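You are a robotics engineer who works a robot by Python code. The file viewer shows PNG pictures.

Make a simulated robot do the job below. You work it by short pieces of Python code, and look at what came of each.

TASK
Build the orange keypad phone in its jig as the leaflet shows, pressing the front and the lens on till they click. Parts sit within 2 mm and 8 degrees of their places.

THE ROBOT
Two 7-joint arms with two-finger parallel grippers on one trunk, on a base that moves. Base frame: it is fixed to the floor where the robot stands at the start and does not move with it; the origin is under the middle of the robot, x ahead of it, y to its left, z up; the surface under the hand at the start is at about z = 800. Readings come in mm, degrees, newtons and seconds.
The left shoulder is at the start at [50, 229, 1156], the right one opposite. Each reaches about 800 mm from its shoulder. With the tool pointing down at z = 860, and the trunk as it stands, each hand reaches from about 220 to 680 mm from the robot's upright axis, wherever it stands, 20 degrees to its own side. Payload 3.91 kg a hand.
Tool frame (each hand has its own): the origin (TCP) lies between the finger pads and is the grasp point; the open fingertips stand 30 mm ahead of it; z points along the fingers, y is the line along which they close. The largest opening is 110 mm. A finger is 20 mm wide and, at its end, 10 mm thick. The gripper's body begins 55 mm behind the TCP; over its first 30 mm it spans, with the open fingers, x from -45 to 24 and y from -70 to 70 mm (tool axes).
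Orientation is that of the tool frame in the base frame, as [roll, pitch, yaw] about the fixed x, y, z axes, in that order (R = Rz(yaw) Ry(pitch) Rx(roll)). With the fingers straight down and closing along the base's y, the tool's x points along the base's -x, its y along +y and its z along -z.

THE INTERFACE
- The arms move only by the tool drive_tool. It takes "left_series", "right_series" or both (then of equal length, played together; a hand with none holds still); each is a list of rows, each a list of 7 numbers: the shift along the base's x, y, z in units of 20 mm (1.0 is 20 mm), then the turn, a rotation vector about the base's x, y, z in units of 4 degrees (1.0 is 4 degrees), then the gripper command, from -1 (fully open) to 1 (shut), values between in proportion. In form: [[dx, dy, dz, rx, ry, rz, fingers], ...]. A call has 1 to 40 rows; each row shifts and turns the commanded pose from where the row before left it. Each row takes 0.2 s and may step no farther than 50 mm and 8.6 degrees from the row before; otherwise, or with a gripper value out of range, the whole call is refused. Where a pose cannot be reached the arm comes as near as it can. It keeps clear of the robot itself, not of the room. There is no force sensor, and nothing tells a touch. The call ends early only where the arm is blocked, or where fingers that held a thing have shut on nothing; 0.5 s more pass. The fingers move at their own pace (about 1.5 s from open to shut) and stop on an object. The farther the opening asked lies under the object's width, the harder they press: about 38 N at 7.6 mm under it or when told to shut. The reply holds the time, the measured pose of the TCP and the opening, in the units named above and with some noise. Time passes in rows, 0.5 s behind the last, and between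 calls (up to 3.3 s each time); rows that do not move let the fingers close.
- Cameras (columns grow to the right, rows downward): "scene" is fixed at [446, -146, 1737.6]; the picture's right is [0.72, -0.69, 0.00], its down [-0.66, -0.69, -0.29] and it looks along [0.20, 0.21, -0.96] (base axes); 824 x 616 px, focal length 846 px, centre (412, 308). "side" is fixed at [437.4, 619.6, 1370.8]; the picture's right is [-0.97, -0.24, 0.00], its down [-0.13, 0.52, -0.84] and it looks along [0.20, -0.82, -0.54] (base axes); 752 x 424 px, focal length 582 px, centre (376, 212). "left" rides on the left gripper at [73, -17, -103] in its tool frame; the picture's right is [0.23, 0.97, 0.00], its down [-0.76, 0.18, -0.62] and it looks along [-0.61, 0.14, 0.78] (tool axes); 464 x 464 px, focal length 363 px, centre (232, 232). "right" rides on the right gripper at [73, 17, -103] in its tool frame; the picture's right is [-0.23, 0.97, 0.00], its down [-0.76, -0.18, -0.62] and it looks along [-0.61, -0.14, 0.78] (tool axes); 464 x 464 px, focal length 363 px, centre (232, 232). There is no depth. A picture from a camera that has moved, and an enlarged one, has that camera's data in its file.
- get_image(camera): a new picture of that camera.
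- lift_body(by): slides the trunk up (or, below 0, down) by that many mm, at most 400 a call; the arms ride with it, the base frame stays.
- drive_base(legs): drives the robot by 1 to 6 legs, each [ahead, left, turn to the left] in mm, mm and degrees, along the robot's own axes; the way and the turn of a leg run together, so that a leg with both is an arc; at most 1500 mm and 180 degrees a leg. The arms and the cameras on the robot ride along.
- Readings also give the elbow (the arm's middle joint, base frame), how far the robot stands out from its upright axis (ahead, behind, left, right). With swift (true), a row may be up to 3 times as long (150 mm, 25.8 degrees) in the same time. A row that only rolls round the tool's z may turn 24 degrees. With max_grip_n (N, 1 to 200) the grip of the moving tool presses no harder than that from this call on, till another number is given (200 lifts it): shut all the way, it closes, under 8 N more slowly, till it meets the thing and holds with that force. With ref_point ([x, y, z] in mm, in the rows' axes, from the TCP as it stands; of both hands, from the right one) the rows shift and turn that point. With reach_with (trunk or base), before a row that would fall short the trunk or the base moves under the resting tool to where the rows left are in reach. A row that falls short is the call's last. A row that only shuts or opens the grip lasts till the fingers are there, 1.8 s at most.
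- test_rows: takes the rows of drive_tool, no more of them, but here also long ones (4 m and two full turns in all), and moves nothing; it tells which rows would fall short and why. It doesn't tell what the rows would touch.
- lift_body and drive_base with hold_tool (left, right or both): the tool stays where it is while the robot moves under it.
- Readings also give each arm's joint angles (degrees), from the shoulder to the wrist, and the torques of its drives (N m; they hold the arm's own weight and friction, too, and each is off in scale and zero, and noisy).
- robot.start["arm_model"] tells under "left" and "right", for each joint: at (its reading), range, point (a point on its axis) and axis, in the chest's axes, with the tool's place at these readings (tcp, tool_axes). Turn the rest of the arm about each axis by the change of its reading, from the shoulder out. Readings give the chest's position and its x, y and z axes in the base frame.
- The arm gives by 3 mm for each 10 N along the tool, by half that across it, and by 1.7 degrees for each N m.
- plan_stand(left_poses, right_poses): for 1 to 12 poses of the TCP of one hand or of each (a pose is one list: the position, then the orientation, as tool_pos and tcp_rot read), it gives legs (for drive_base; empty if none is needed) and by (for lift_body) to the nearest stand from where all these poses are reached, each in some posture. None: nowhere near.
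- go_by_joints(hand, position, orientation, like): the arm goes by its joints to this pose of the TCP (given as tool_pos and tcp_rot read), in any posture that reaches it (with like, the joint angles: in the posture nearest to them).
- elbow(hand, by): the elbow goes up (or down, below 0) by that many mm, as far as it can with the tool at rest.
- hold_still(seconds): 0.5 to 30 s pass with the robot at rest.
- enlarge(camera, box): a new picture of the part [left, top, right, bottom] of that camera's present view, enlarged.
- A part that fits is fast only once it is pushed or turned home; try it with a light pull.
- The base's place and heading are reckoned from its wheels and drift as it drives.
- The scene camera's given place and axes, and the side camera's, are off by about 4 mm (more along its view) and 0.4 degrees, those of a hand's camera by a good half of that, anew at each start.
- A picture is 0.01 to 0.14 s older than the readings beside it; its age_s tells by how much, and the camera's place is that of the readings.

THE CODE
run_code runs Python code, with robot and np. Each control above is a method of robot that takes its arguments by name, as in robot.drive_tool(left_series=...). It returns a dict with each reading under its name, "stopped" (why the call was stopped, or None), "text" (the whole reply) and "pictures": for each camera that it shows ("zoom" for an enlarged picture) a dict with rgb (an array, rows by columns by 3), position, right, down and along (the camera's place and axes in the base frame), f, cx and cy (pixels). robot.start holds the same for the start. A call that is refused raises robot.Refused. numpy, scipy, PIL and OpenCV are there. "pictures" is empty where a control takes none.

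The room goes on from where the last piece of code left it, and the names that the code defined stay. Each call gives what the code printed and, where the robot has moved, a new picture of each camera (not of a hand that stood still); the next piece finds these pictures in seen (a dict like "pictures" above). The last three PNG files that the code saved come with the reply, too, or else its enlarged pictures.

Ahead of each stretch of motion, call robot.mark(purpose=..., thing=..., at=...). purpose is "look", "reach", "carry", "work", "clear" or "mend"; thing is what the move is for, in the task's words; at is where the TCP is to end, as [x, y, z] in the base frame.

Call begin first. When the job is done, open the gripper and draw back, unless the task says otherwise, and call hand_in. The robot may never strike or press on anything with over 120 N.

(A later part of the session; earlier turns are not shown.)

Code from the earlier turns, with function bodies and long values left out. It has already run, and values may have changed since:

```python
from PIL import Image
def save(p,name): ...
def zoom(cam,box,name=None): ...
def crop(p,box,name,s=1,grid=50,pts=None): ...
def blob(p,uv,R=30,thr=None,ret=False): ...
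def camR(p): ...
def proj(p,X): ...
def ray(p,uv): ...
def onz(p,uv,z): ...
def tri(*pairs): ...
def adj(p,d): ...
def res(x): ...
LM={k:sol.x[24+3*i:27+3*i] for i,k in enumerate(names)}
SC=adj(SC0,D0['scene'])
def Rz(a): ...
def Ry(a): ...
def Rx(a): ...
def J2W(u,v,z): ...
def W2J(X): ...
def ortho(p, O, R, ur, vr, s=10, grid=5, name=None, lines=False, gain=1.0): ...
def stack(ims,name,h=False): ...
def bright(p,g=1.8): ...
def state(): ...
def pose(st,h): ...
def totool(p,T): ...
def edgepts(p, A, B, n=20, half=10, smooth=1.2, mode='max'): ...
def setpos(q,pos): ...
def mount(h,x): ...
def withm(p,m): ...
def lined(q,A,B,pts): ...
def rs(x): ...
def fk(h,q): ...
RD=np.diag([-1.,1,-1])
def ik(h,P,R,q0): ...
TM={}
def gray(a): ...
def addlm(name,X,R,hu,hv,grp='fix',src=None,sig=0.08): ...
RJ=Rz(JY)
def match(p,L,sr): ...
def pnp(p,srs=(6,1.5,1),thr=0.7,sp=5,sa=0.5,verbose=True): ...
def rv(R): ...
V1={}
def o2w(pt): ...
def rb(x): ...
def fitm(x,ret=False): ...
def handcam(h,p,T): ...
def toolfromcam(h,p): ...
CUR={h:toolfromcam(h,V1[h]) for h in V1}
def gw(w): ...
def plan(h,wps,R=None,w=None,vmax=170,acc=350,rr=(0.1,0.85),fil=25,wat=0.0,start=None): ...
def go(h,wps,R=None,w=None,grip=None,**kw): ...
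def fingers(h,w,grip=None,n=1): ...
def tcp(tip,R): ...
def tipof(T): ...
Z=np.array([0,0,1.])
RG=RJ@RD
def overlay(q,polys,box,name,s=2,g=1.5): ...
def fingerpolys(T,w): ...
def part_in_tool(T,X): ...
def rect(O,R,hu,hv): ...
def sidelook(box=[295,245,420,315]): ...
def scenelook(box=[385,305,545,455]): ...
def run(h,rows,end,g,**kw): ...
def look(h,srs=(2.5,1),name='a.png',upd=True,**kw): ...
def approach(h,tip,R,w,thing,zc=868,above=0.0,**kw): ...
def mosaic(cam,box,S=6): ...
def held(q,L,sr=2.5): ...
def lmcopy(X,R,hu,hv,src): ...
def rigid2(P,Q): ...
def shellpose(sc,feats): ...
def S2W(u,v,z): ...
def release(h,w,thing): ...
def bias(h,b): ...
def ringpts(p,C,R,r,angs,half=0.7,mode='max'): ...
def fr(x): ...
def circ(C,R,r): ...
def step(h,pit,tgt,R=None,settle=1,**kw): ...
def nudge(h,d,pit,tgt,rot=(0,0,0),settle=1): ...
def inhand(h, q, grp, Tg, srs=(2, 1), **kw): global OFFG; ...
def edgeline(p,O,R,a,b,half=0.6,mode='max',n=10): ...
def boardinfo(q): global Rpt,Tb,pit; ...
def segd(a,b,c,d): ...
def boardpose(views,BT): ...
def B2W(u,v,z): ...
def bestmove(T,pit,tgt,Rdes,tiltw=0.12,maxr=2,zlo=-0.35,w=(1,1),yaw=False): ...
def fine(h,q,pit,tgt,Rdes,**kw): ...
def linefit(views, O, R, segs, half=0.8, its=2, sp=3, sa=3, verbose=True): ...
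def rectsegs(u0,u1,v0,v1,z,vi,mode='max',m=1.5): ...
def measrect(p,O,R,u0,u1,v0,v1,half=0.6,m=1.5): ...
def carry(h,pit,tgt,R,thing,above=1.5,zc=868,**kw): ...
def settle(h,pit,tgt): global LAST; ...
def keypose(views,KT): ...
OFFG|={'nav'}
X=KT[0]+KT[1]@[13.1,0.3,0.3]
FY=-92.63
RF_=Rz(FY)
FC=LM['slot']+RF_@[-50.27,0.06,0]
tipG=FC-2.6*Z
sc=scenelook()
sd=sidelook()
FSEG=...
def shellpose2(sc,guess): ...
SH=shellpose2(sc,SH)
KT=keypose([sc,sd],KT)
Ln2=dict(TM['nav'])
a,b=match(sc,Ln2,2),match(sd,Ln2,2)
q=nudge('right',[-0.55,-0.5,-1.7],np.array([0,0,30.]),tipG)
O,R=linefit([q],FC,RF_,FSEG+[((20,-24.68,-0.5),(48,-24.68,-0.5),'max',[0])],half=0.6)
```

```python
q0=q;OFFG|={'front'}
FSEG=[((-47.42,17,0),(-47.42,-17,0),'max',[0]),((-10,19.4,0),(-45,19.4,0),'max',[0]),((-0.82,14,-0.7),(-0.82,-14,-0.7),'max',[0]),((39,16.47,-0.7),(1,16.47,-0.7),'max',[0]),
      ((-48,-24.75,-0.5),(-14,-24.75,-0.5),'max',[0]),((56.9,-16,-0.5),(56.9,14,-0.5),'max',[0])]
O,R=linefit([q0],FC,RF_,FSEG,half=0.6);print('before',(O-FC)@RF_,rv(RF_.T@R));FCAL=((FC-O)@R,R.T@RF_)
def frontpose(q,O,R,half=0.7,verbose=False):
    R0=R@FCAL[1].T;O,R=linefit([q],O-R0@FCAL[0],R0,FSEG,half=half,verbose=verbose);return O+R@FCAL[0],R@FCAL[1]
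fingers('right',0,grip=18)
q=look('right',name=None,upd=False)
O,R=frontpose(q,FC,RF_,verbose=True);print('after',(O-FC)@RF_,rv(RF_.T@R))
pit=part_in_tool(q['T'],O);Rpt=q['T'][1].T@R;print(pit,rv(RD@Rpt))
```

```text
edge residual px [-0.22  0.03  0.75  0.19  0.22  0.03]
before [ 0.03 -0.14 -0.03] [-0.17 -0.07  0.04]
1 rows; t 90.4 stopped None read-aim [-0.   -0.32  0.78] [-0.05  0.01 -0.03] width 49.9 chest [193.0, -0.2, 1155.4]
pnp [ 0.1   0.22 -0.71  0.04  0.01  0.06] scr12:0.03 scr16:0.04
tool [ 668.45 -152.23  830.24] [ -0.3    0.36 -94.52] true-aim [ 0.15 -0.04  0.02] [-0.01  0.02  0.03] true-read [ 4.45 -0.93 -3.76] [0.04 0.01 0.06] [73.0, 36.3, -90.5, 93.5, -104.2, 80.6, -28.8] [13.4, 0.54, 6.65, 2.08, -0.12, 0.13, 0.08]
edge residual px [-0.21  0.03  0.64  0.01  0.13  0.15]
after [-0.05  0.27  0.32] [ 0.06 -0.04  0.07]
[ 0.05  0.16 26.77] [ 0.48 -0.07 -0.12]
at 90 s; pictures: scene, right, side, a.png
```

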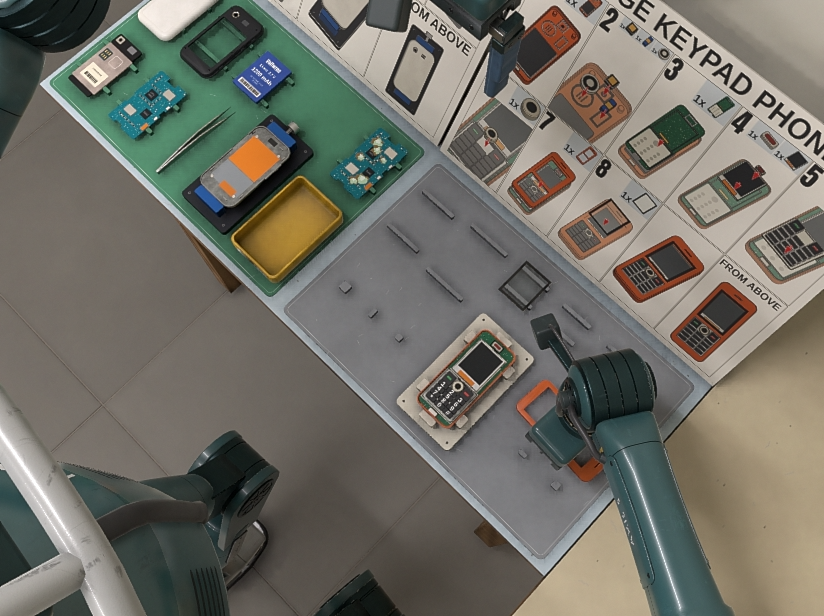

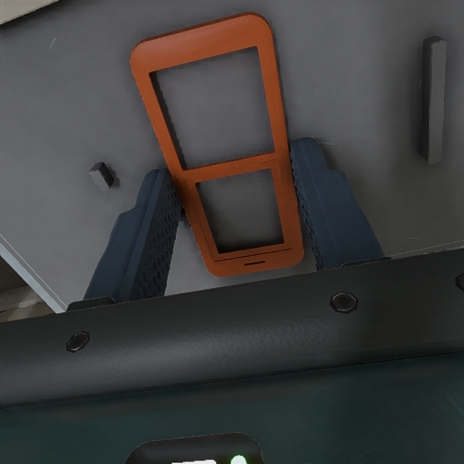

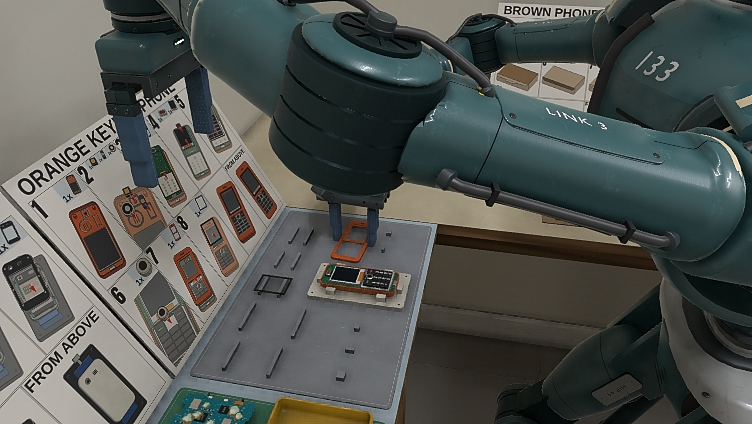

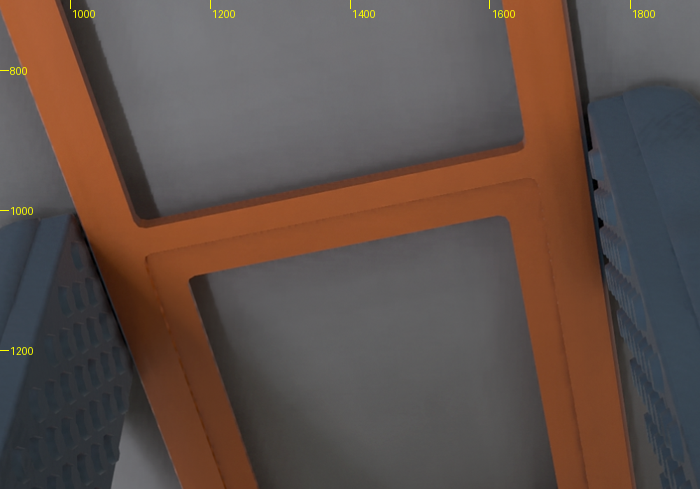

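```python
import inspect
print(FSEG,FCAL,FC)
np.set_printoptions(precision=3,suppress=True)
print(q['T'][1],Rpt, rv(q['T'][1]@Rpt@RJ.T))
np.set_printoptions(precision=2,suppress=True)
p=robot.get_image(camera='scene')['pictures']['scene'];Image.fromarray(p['rgb'].astype(np.uint8)).save('s.png')
p=robot.get_image(camera='right')['pictures']['right'];Image.fromarray(p['rgb'].astype(np.uint8)).resize((928,928)).save('r.png')
```

```text
[((-47.42, 17, 0), (-47.42, -17, 0), 'max', [0]), ((-10, 19.4, 0), (-45, 19.4, 0), 'max', [0]), ((-0.82, 14, -0.7), (-0.82, -14, -0.7), 'max', [0]), ((39, 16.47, -0.7), (1, 16.47, -0.7), 'max', [0]), ((-48, -24.75, -0.5), (-14, -24.75, -0.5), 'max', [0]), ((56.9, -16, -0.5), (56.9, 14, -0.5), 'max', [0])] (array([-0.03,  0.14,  0.03]), array([[ 1.,  0.,  0.],
       [-0.,  1., -0.],
       [-0.,  0.,  1.]])) [ 668.14 -152.2   803.15]
[[ 0.043  0.999 -0.007]
 [ 0.999 -0.043  0.001]
 [ 0.001 -0.007 -1.   ]] [[-1.    -0.002  0.001]
 [-0.002  1.    -0.008]
 [-0.001 -0.008 -1.   ]] [  0.023  -0.08  -94.641]
at 90 s; pictures: s.png, r.png
```

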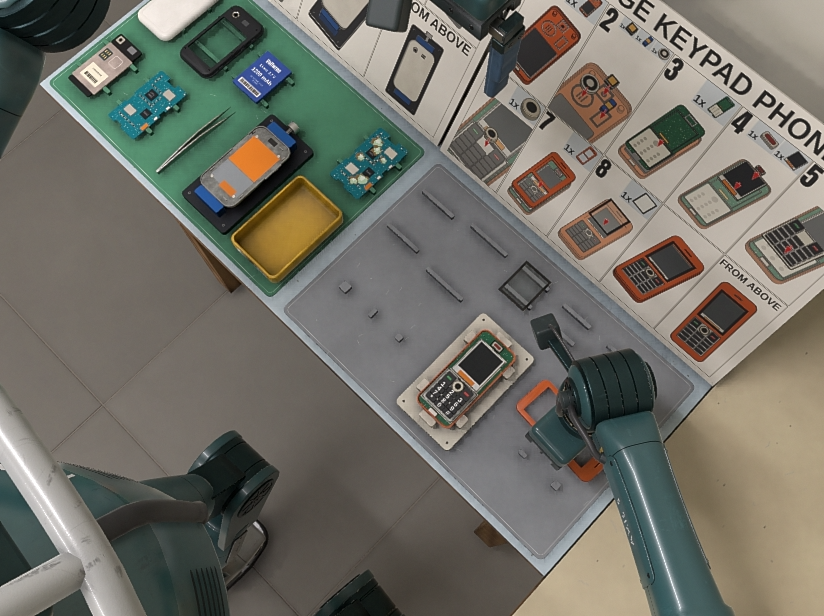

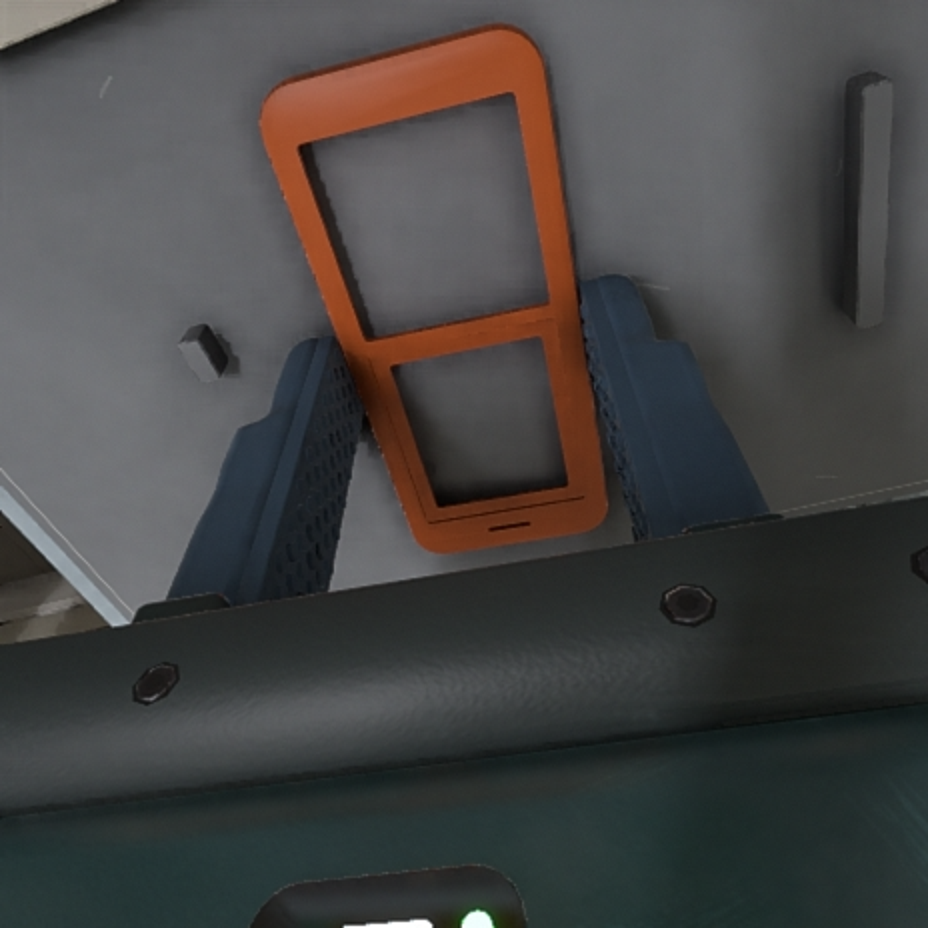

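```python
CUR['right']=q['T']
FT=S2W(-0.1,0,823.5);RF=RJ@Rz(SH[1]);RFT=RF@Rpt.T
print(FT,rv(RFT@RG.T))
q=carry('right',pit,FT,RFT,'orange front',above=7.0,zc=876,rr=(0.2,0.85),vmax=110)
```

```text
[627.36 -36.91 823.5 ] [-0.48  0.06 -0.16]
30 rows; t 96.5 stopped None read-aim [-1.24  0.04  0.73] [ 0.28  0.13 -0.22] width 49.9 chest [193.0, -0.2, 1155.4]
pnp [-0.4   0.27 -0.05  0.06  0.11 -0.08] sBR:0.05 scr0:0.06 scr1:0.05 scr11:0.12 scr12:0.98 Din0:0.26 Din1:0.19 Din2:0.09 Din3:0.05 ikG:0.06 ikR:0.06 ik0:0.01 ik1:0.00 ik2:0.00 ik3:0.01 ik4:0.02 ik5:0.02
tool [625.57 -36.51 857.79] [-0.15  0.3  -0.46] true-aim [-1.87  0.32  0.52] [ 0.34  0.25 -0.3 ] true-read [ 3.67 -0.91 -3.21] [ 0.06  0.11 -0.08] [78.2, 21.3, -94.3, 96.4, -101.8, 83.0, -105.0] [13.35, -1.06, 7.18, 1.53, -0.1, 0.19, 0.11]
PART ERR (J) [-1.97  0.55  7.52] tip z 827.79
at 97 s; pictures: scene, right, side, a.png
```

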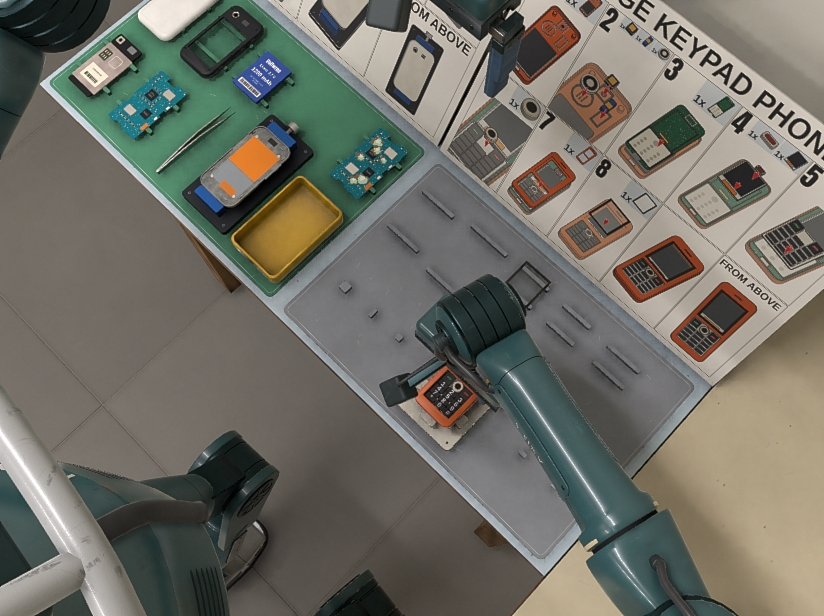

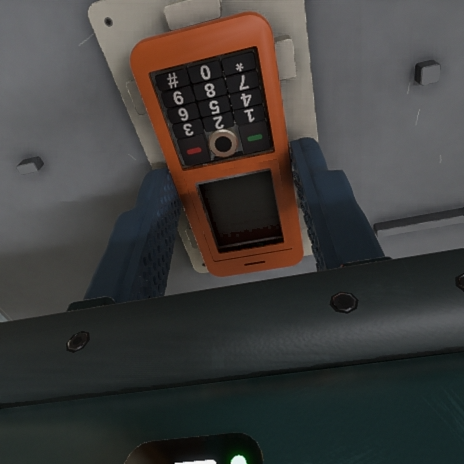

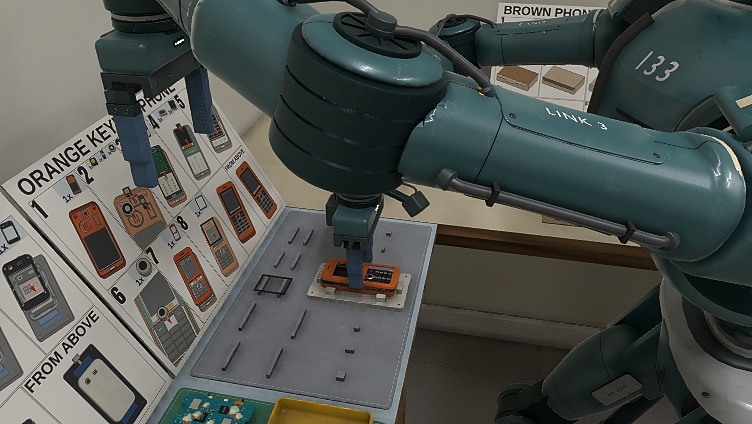

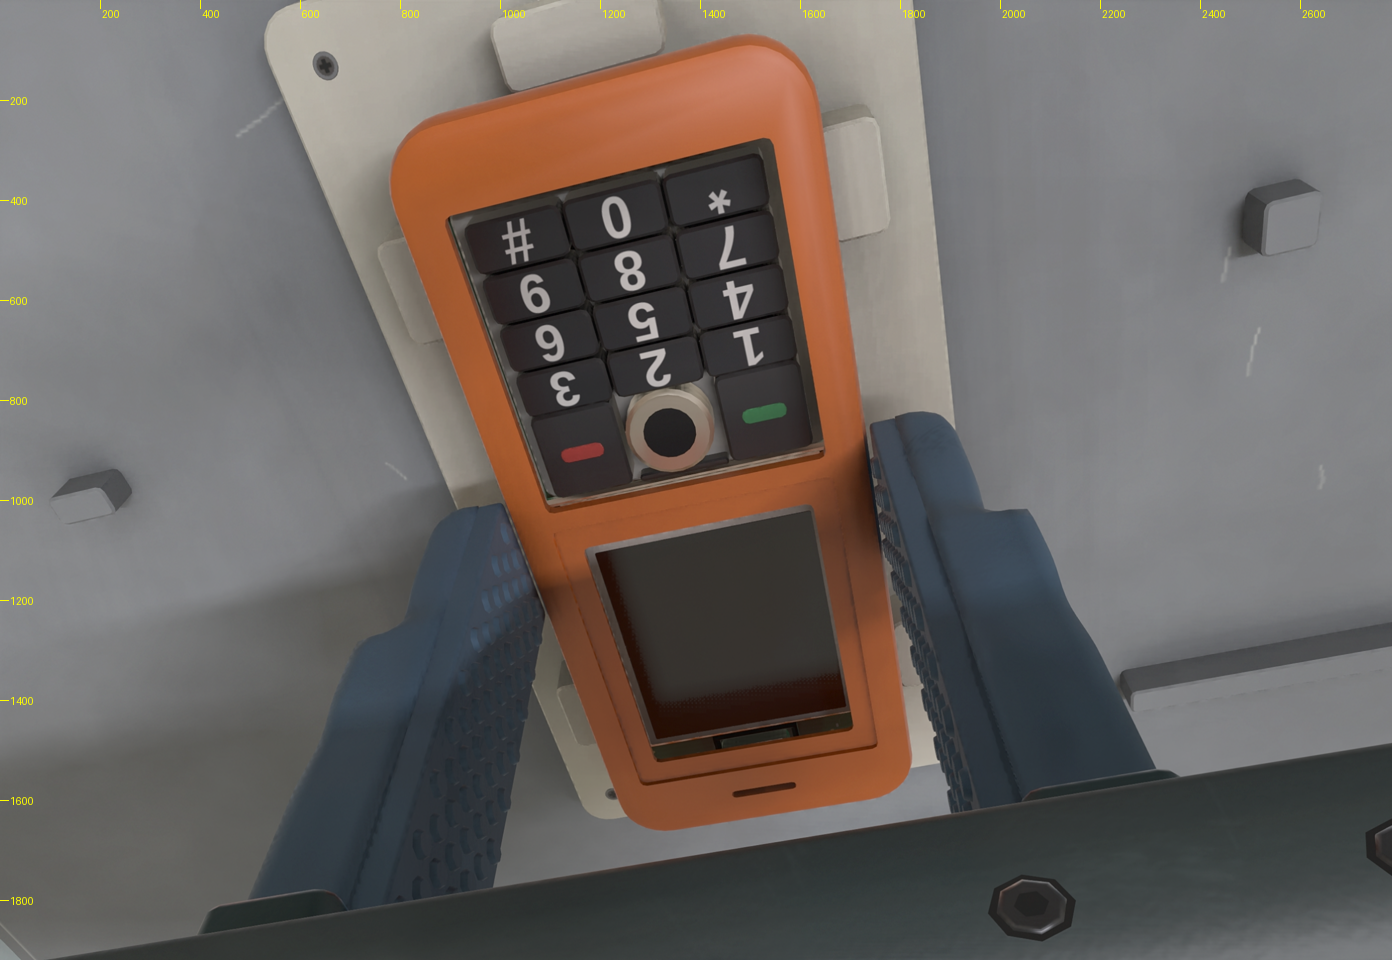

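```python
T=q['T']
O,R=frontpose(q,T[0]+T[1]@pit,T[1]@Rpt,half=0.5,verbose=True)
print(part_in_tool(T,O),pit,rv(R@(T[1]@Rpt).T))
print('err',(O-FT)@RJ,rv(R@RF.T), rv(T[1]@Rpt@RF.T))
def P3(O,R,pts): return [O+R@np.array(a,float) for a in pts]
O1=T[0]+T[1]@pit;R1=T[1]@Rpt
polys=[(P3(O1-R1@FCAL[0],R1,[a,b]),'cyan') for a,b,_,_ in FSEG]
overlay(q,polys,[700,0,1900,1700],'a.png',s=0.9,g=1.3)
sd=sidelook();crop(bright(sd,1.4),[0,0,750,420],'b.png',s=2,grid=100)
```

```text
edge residual px [-0.14  0.02  0.23  0.09  0.07  0.  ]
[-0.02  0.16 26.99] [ 0.05  0.16 26.77] [ 0.09 -0.13  0.  ]
err [-1.89  0.55  7.29] [ 0.43  0.12 -0.29] [ 0.34  0.25 -0.3 ]
at 97 s; pictures: a.png, b.png
```

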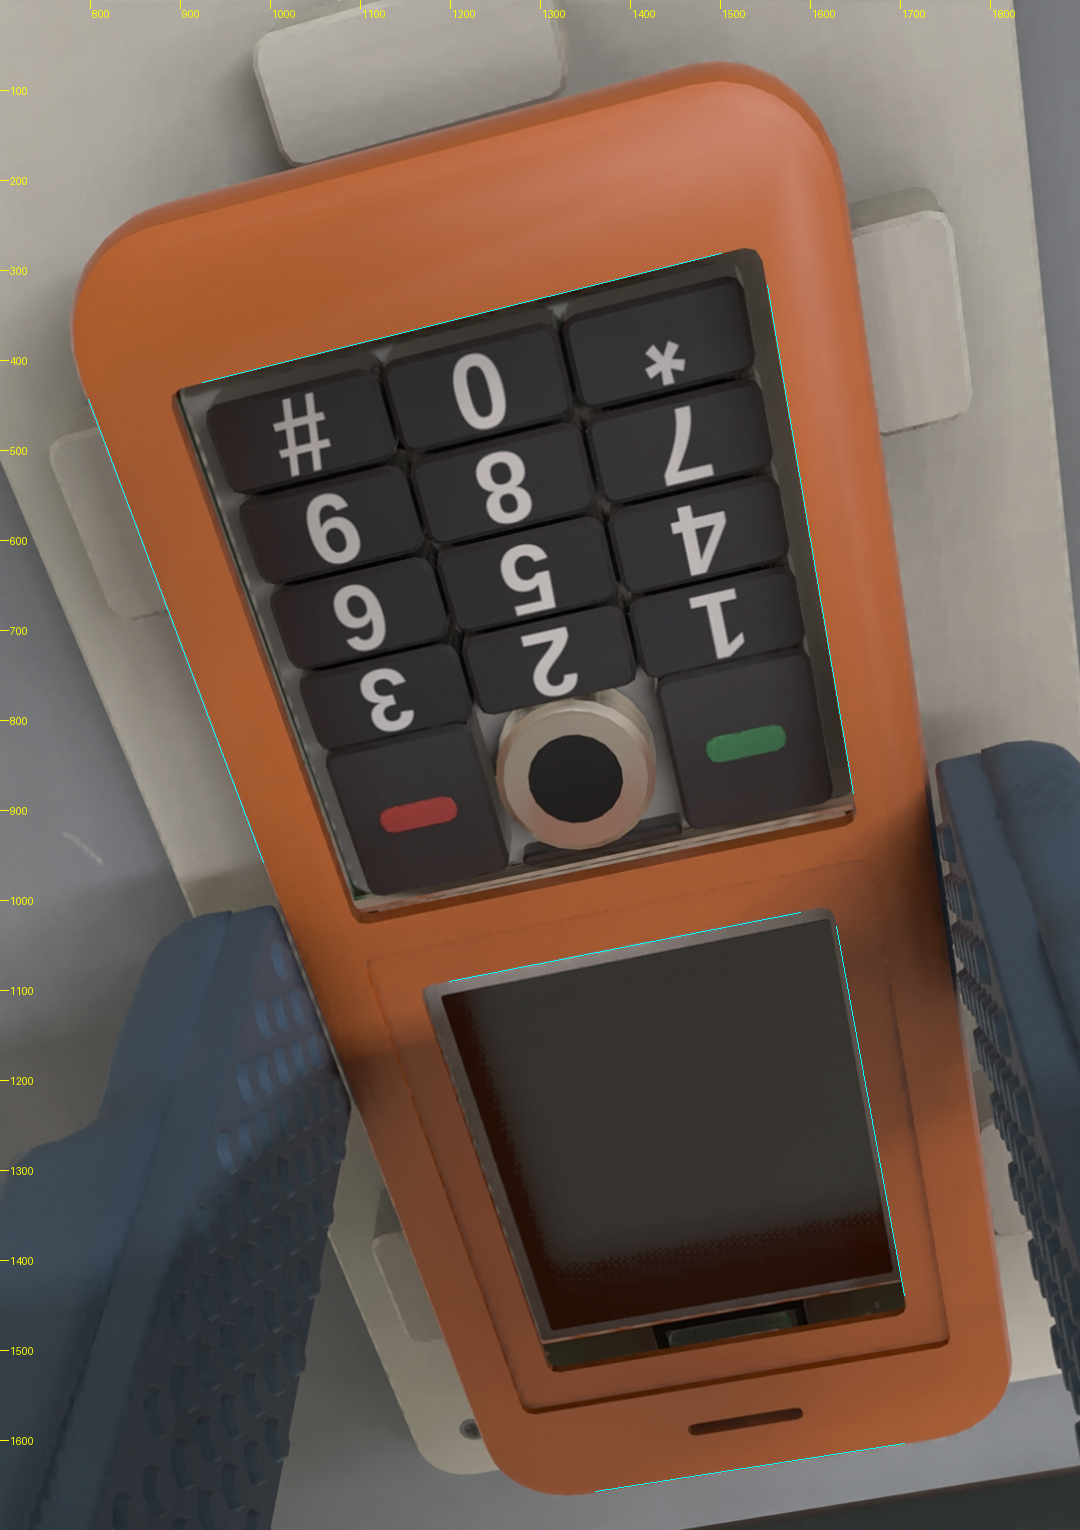

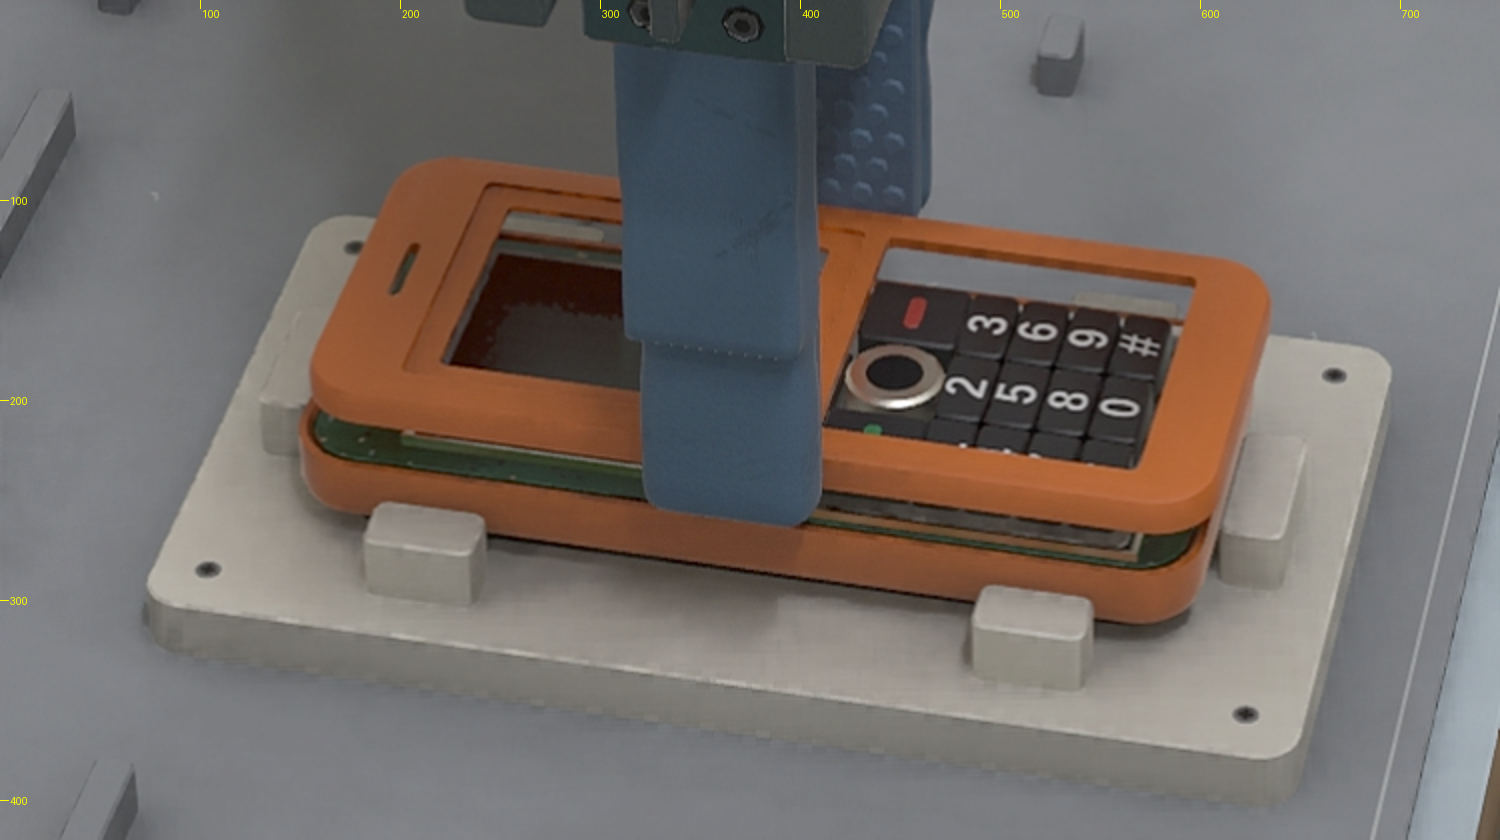

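```python
pit=np.array([0.02,0.14,26.85])
CUR['right']=q['T']
q=nudge('right',RJ@np.array([1.93,-0.55,-3.3]),pit,FT,rot=(-0.36,-0.2,0.3),settle=2)
print(rv(q['T'][1]@Rpt@RF.T))
crop(bright(q,1.3),[600,0,2100,1700],'a.png',s=0.7,grid=200)
```

```text
3 rows; t 97.2 stopped None read-aim [0.78 0.69 0.21] [ 0.01 -0.32  0.18] width 49.9 chest [193.0, -0.2, 1155.4]
pnp [-0.01 -0.79 -0.42 -0.02  0.09  0.03] sTR:0.05 sBR:0.06 scr0:0.07 scr1:0.06 scr11:0.18 scr12:0.12 Din0:0.19 Din1:0.16 Din2:0.21 Din3:0.20 ikG:0.02 ikR:0.03 ik0:0.02 ik1:0.02 ik2:0.01 ik3:0.01 ik4:0.01 ik5:0.01
tool [628.13 -37.09 854.17] [-0.51 -0.13  0.05] true-aim [ 0.62 -0.1  -0.32] [-0.01 -0.23  0.21] true-read [ 4.13 -1.99 -3.53] [-0.02  0.09  0.03] [78.0, 21.0, -94.7, 95.7, -102.4, 82.7, -105.7] [13.07, 0.0, 7.17, 1.63, -0.12, 0.14, 0.08]
asked [ 1.95 -0.48 -3.3 ] PART ERR (J) [ 0.8  -0.31  3.82] tip z 824.17
[-0.03 -0.19  0.21]
at 97 s; pictures: scene, right, side, a.png
```

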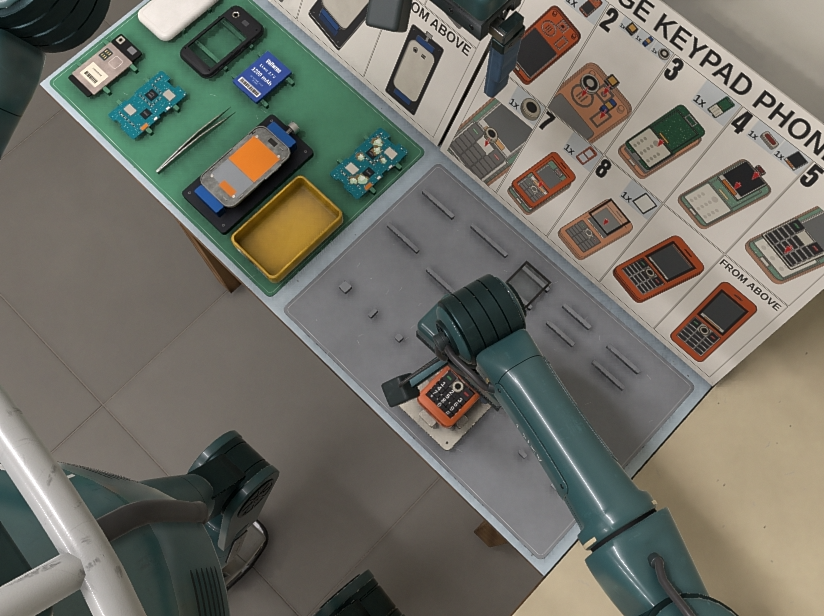

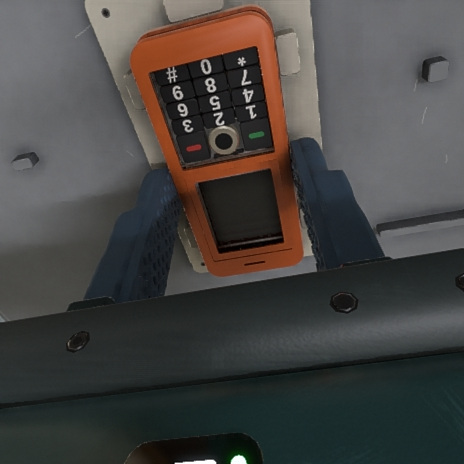

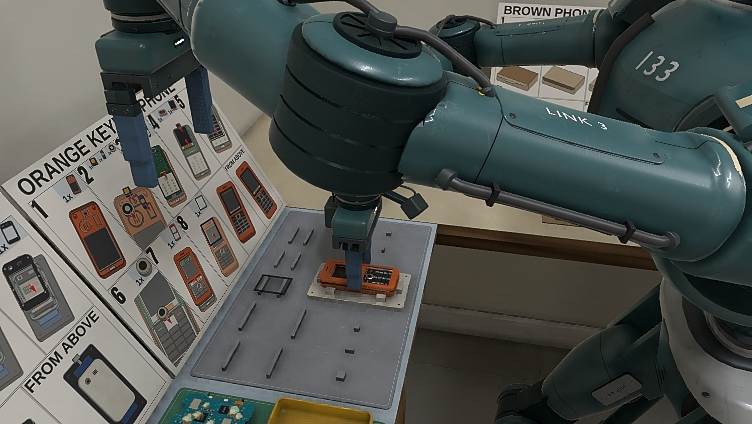

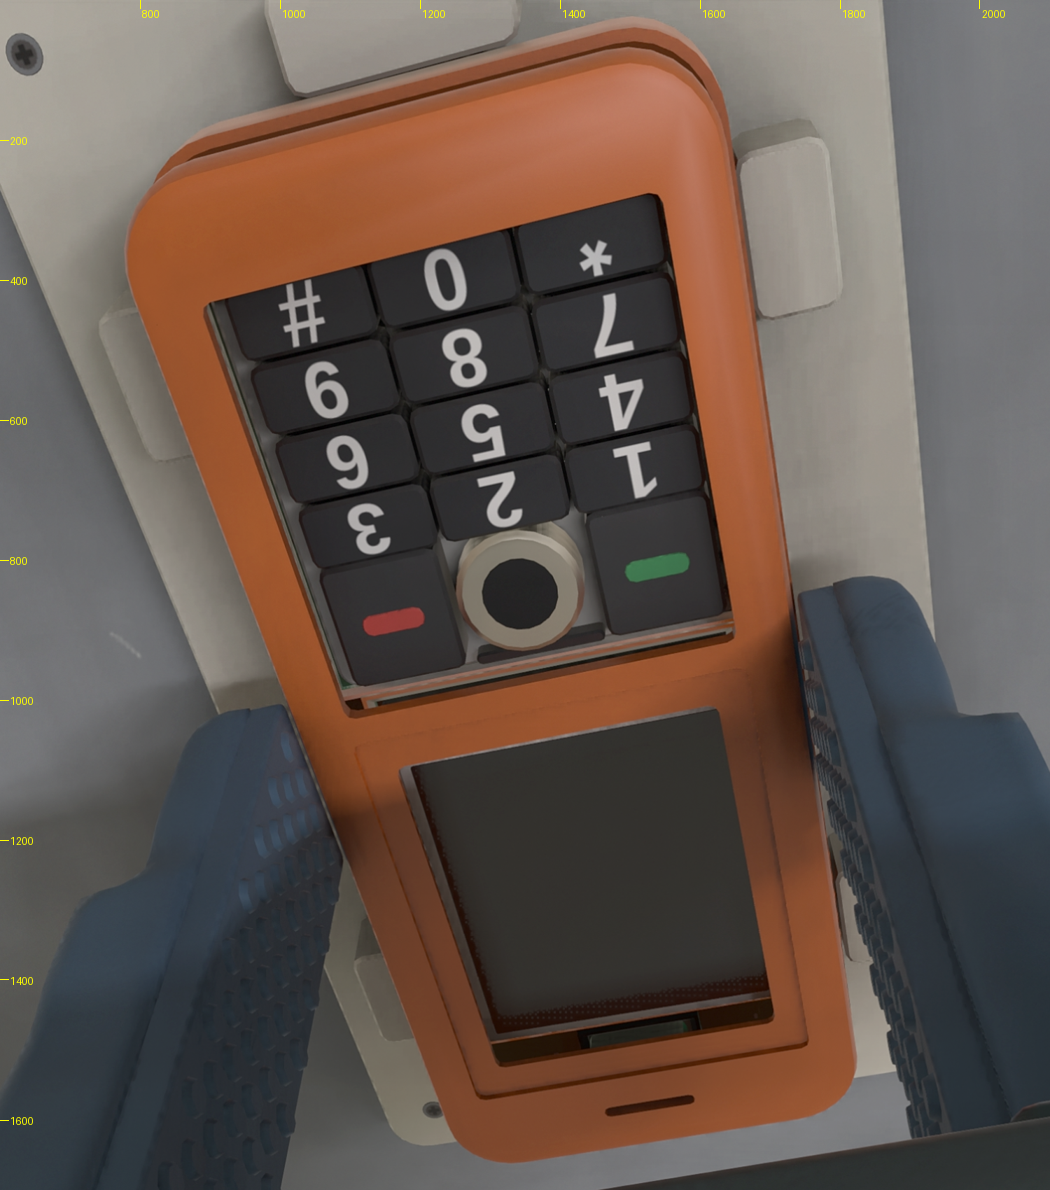

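```python
CUR['right']=q['T']
q=nudge('right',RJ@np.array([-0.7,0.27,-1.8]),pit,FT,rot=(0,0.08,-0.1),settle=1)
print(rv(q['T'][1]@Rpt@RF.T))
crop(bright(q,1.3),[600,0,2100,1700],'a.png',s=0.7,grid=200)
T=q['T']
O,R=frontpose(q,T[0]+T[1]@pit,T[1]@Rpt,half=0.5,verbose=True)
print(part_in_tool(T,O),pit,rv(R@(T[1]@Rpt).T))
sd=sidelook();crop(bright(sd,1.4),[0,0,750,420],'b.png',s=2,grid=100)
```

```text
2 rows; t 97.7 stopped None read-aim [0.67 0.55 0.43] [ 0.02 -0.17  0.07] width 49.9 chest [193.0, -0.1, 1155.4]
pnp [-0.6  -0.03 -0.17 -0.06 -0.03  0.01] sTR:0.07 sBR:0.22 scr0:0.09 scr1:0.06 scr11:0.05 scr12:0.20 Din0:0.20 Din1:0.36 Din2:0.36 ikG:0.03 ikR:0.02 ik0:0.02 ik1:0.01 ik2:0.02 ik3:0.04 ik4:0.03 ik5:0.04
tool [627.55 -36.43 852.69] [-0.55 -0.25  0.03] true-aim [0.13 0.42 0.32] [-0.04 -0.2   0.08] true-read [ 3.75 -1.33 -3.11] [-0.06 -0.03  0.01] [77.9, 20.9, -94.8, 95.7, -102.6, 82.6, -105.6] [13.6, -0.09, 6.74, 1.44, -0.16, 0.08, 0.07]
asked [-0.71  0.24 -1.8 ] PART ERR (J) [0.3  0.35 2.34] tip z 822.69
[-0.07 -0.31  0.19]
edge residual px [ 0.02  0.06 -1.64 -2.13  0.04 -0.03]
[-0.02  0.15 26.95] [ 0.02  0.14 26.85] [ 0.23 -0.09  0.  ]
at 98 s; pictures: scene, side, a.png, b.png
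```

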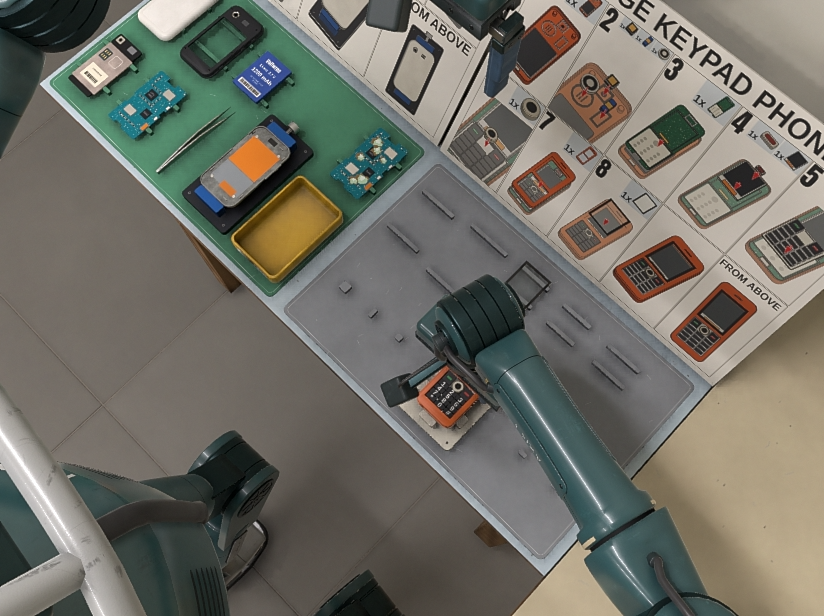

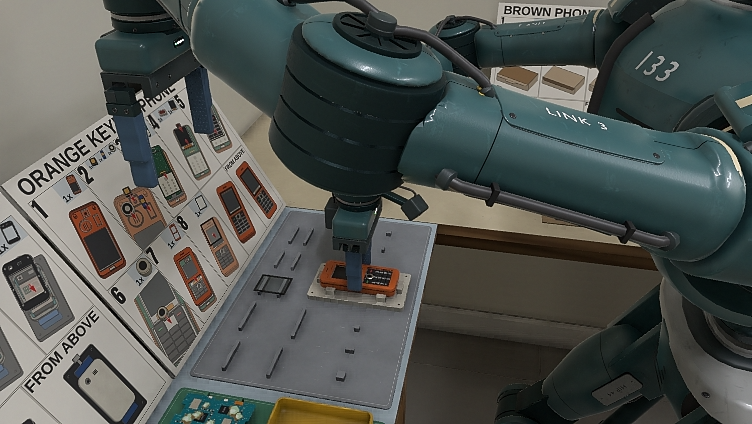

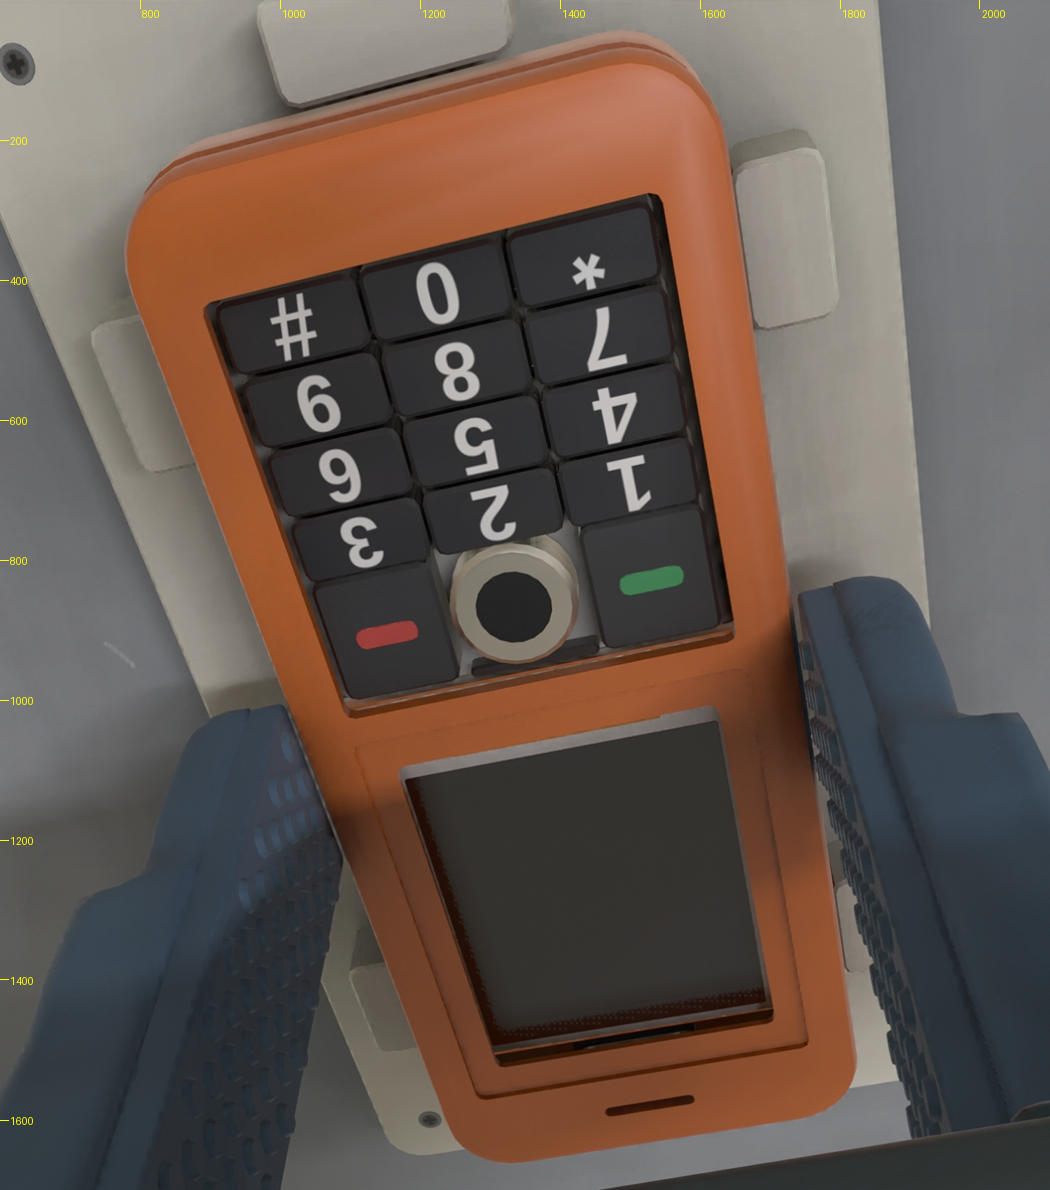

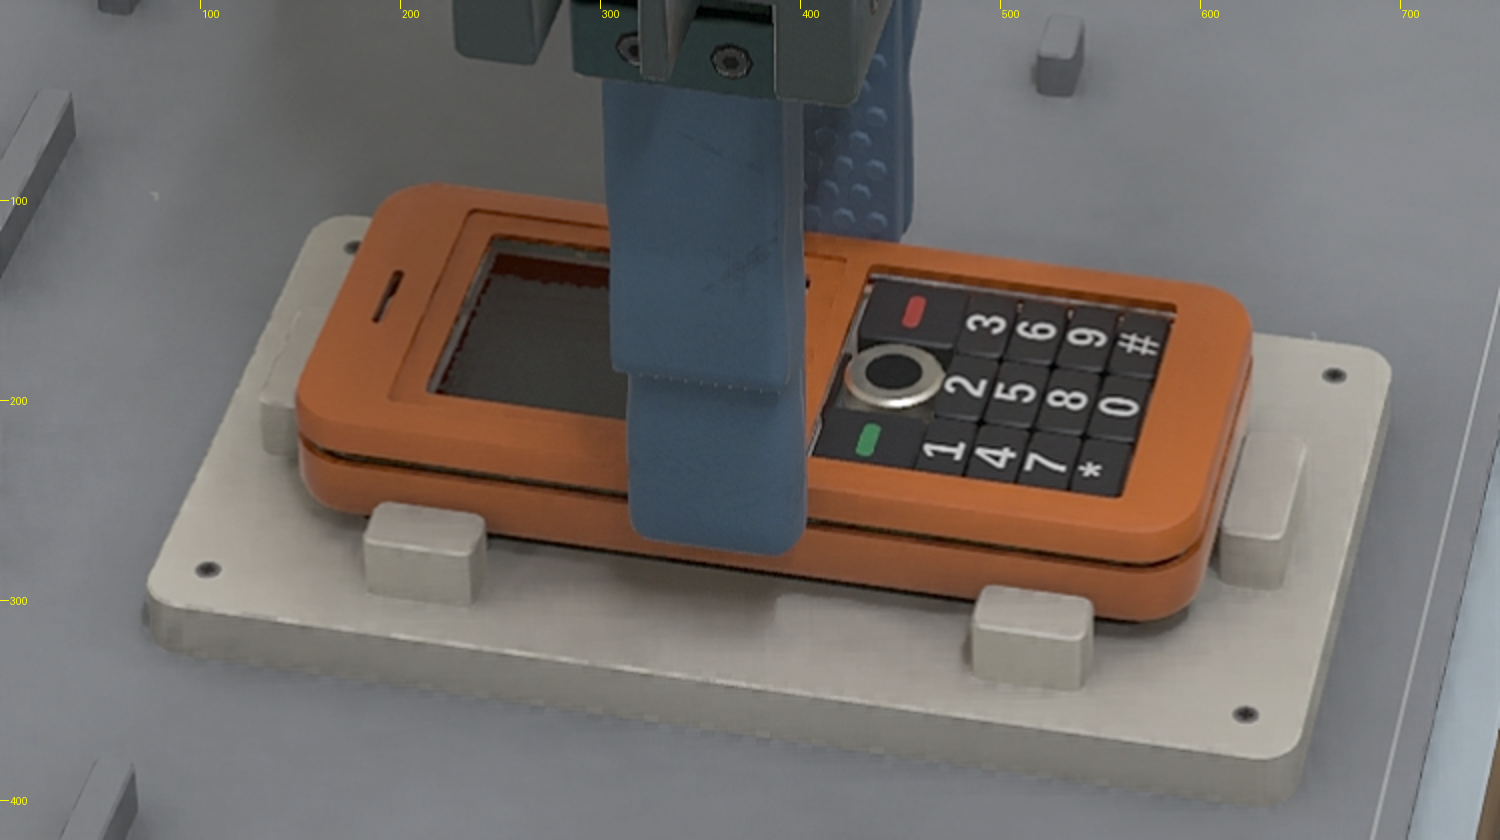

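```python
CUR['right']=q['T']
OFFG|={'boardin','dispin'}
q=nudge('right',RJ@np.array([-0.15,-0.28,-2.7]),pit,FT,rot=(0,0.1,-0.08),settle=1)
def fcheck(q):
    global sd
    T=q['T'];print('rot',rv(T[1]@Rpt@RF.T))
    crop(bright(q,1.3),[600,0,2100,1700],'a.png',s=0.7,grid=200)
    O,R=frontpose(q,T[0]+T[1]@pit,T[1]@Rpt,half=0.6,verbose=True)
    print('in tool',part_in_tool(T,O),pit,rv(R@(T[1]@Rpt).T),'ERR',(O-FT)@RJ,rv(R@RF.T))
    sd=sidelook();crop(bright(sd,1.4),[0,0,750,420],'b.png',s=2,grid=100)
fcheck(q)
```

```text
2 rows; t 98.3 stopped None read-aim [-0.91 -0.19  0.31] [ 0.16 -0.17  0.07] width 49.9 chest [192.8, -0.1, 1155.5]
pnp [ 0.78  0.45  1.16 -0.08  0.15 -0.03] sTR:0.02 sBR:0.24 scr0:0.12 scr1:0.05 scr11:0.14 scr12:0.52 ikG:0.05 ikR:0.05 ik0:0.03 ik1:0.01 ik2:0.01 ik3:0.05 ik4:0.04 ik5:0.04
tool [626.98 -36.64 851.27] [-0.47 -0.16 -0.01] true-aim [-0.43  0.08  1.28] [ 0.09 -0.01  0.04] true-read [ 4.78 -0.94 -2.03] [-0.08  0.15 -0.03] [77.7, 21.1, -94.9, 95.9, -102.8, 82.4, -105.5] [11.84, 0.39, 5.5, 1.69, -0.03, 0.34, -0.01]
asked [-0.14 -0.29 -2.7 ] PART ERR (J) [-0.32  0.2   0.92] tip z 821.27
rot [ 0.02 -0.22  0.15]
edge residual px [-0.02  0.37  0.01 -0.71  0.12 -0.01]
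in tool [-0.05  0.01 27.06] [ 0.02  0.14 26.85] [-0.2  -0.19 -0.24] ERR [-0.25  0.08  0.71] [-0.19 -0.4  -0.09]
at 98 s; pictures: scene, side, a.png, b.png
```

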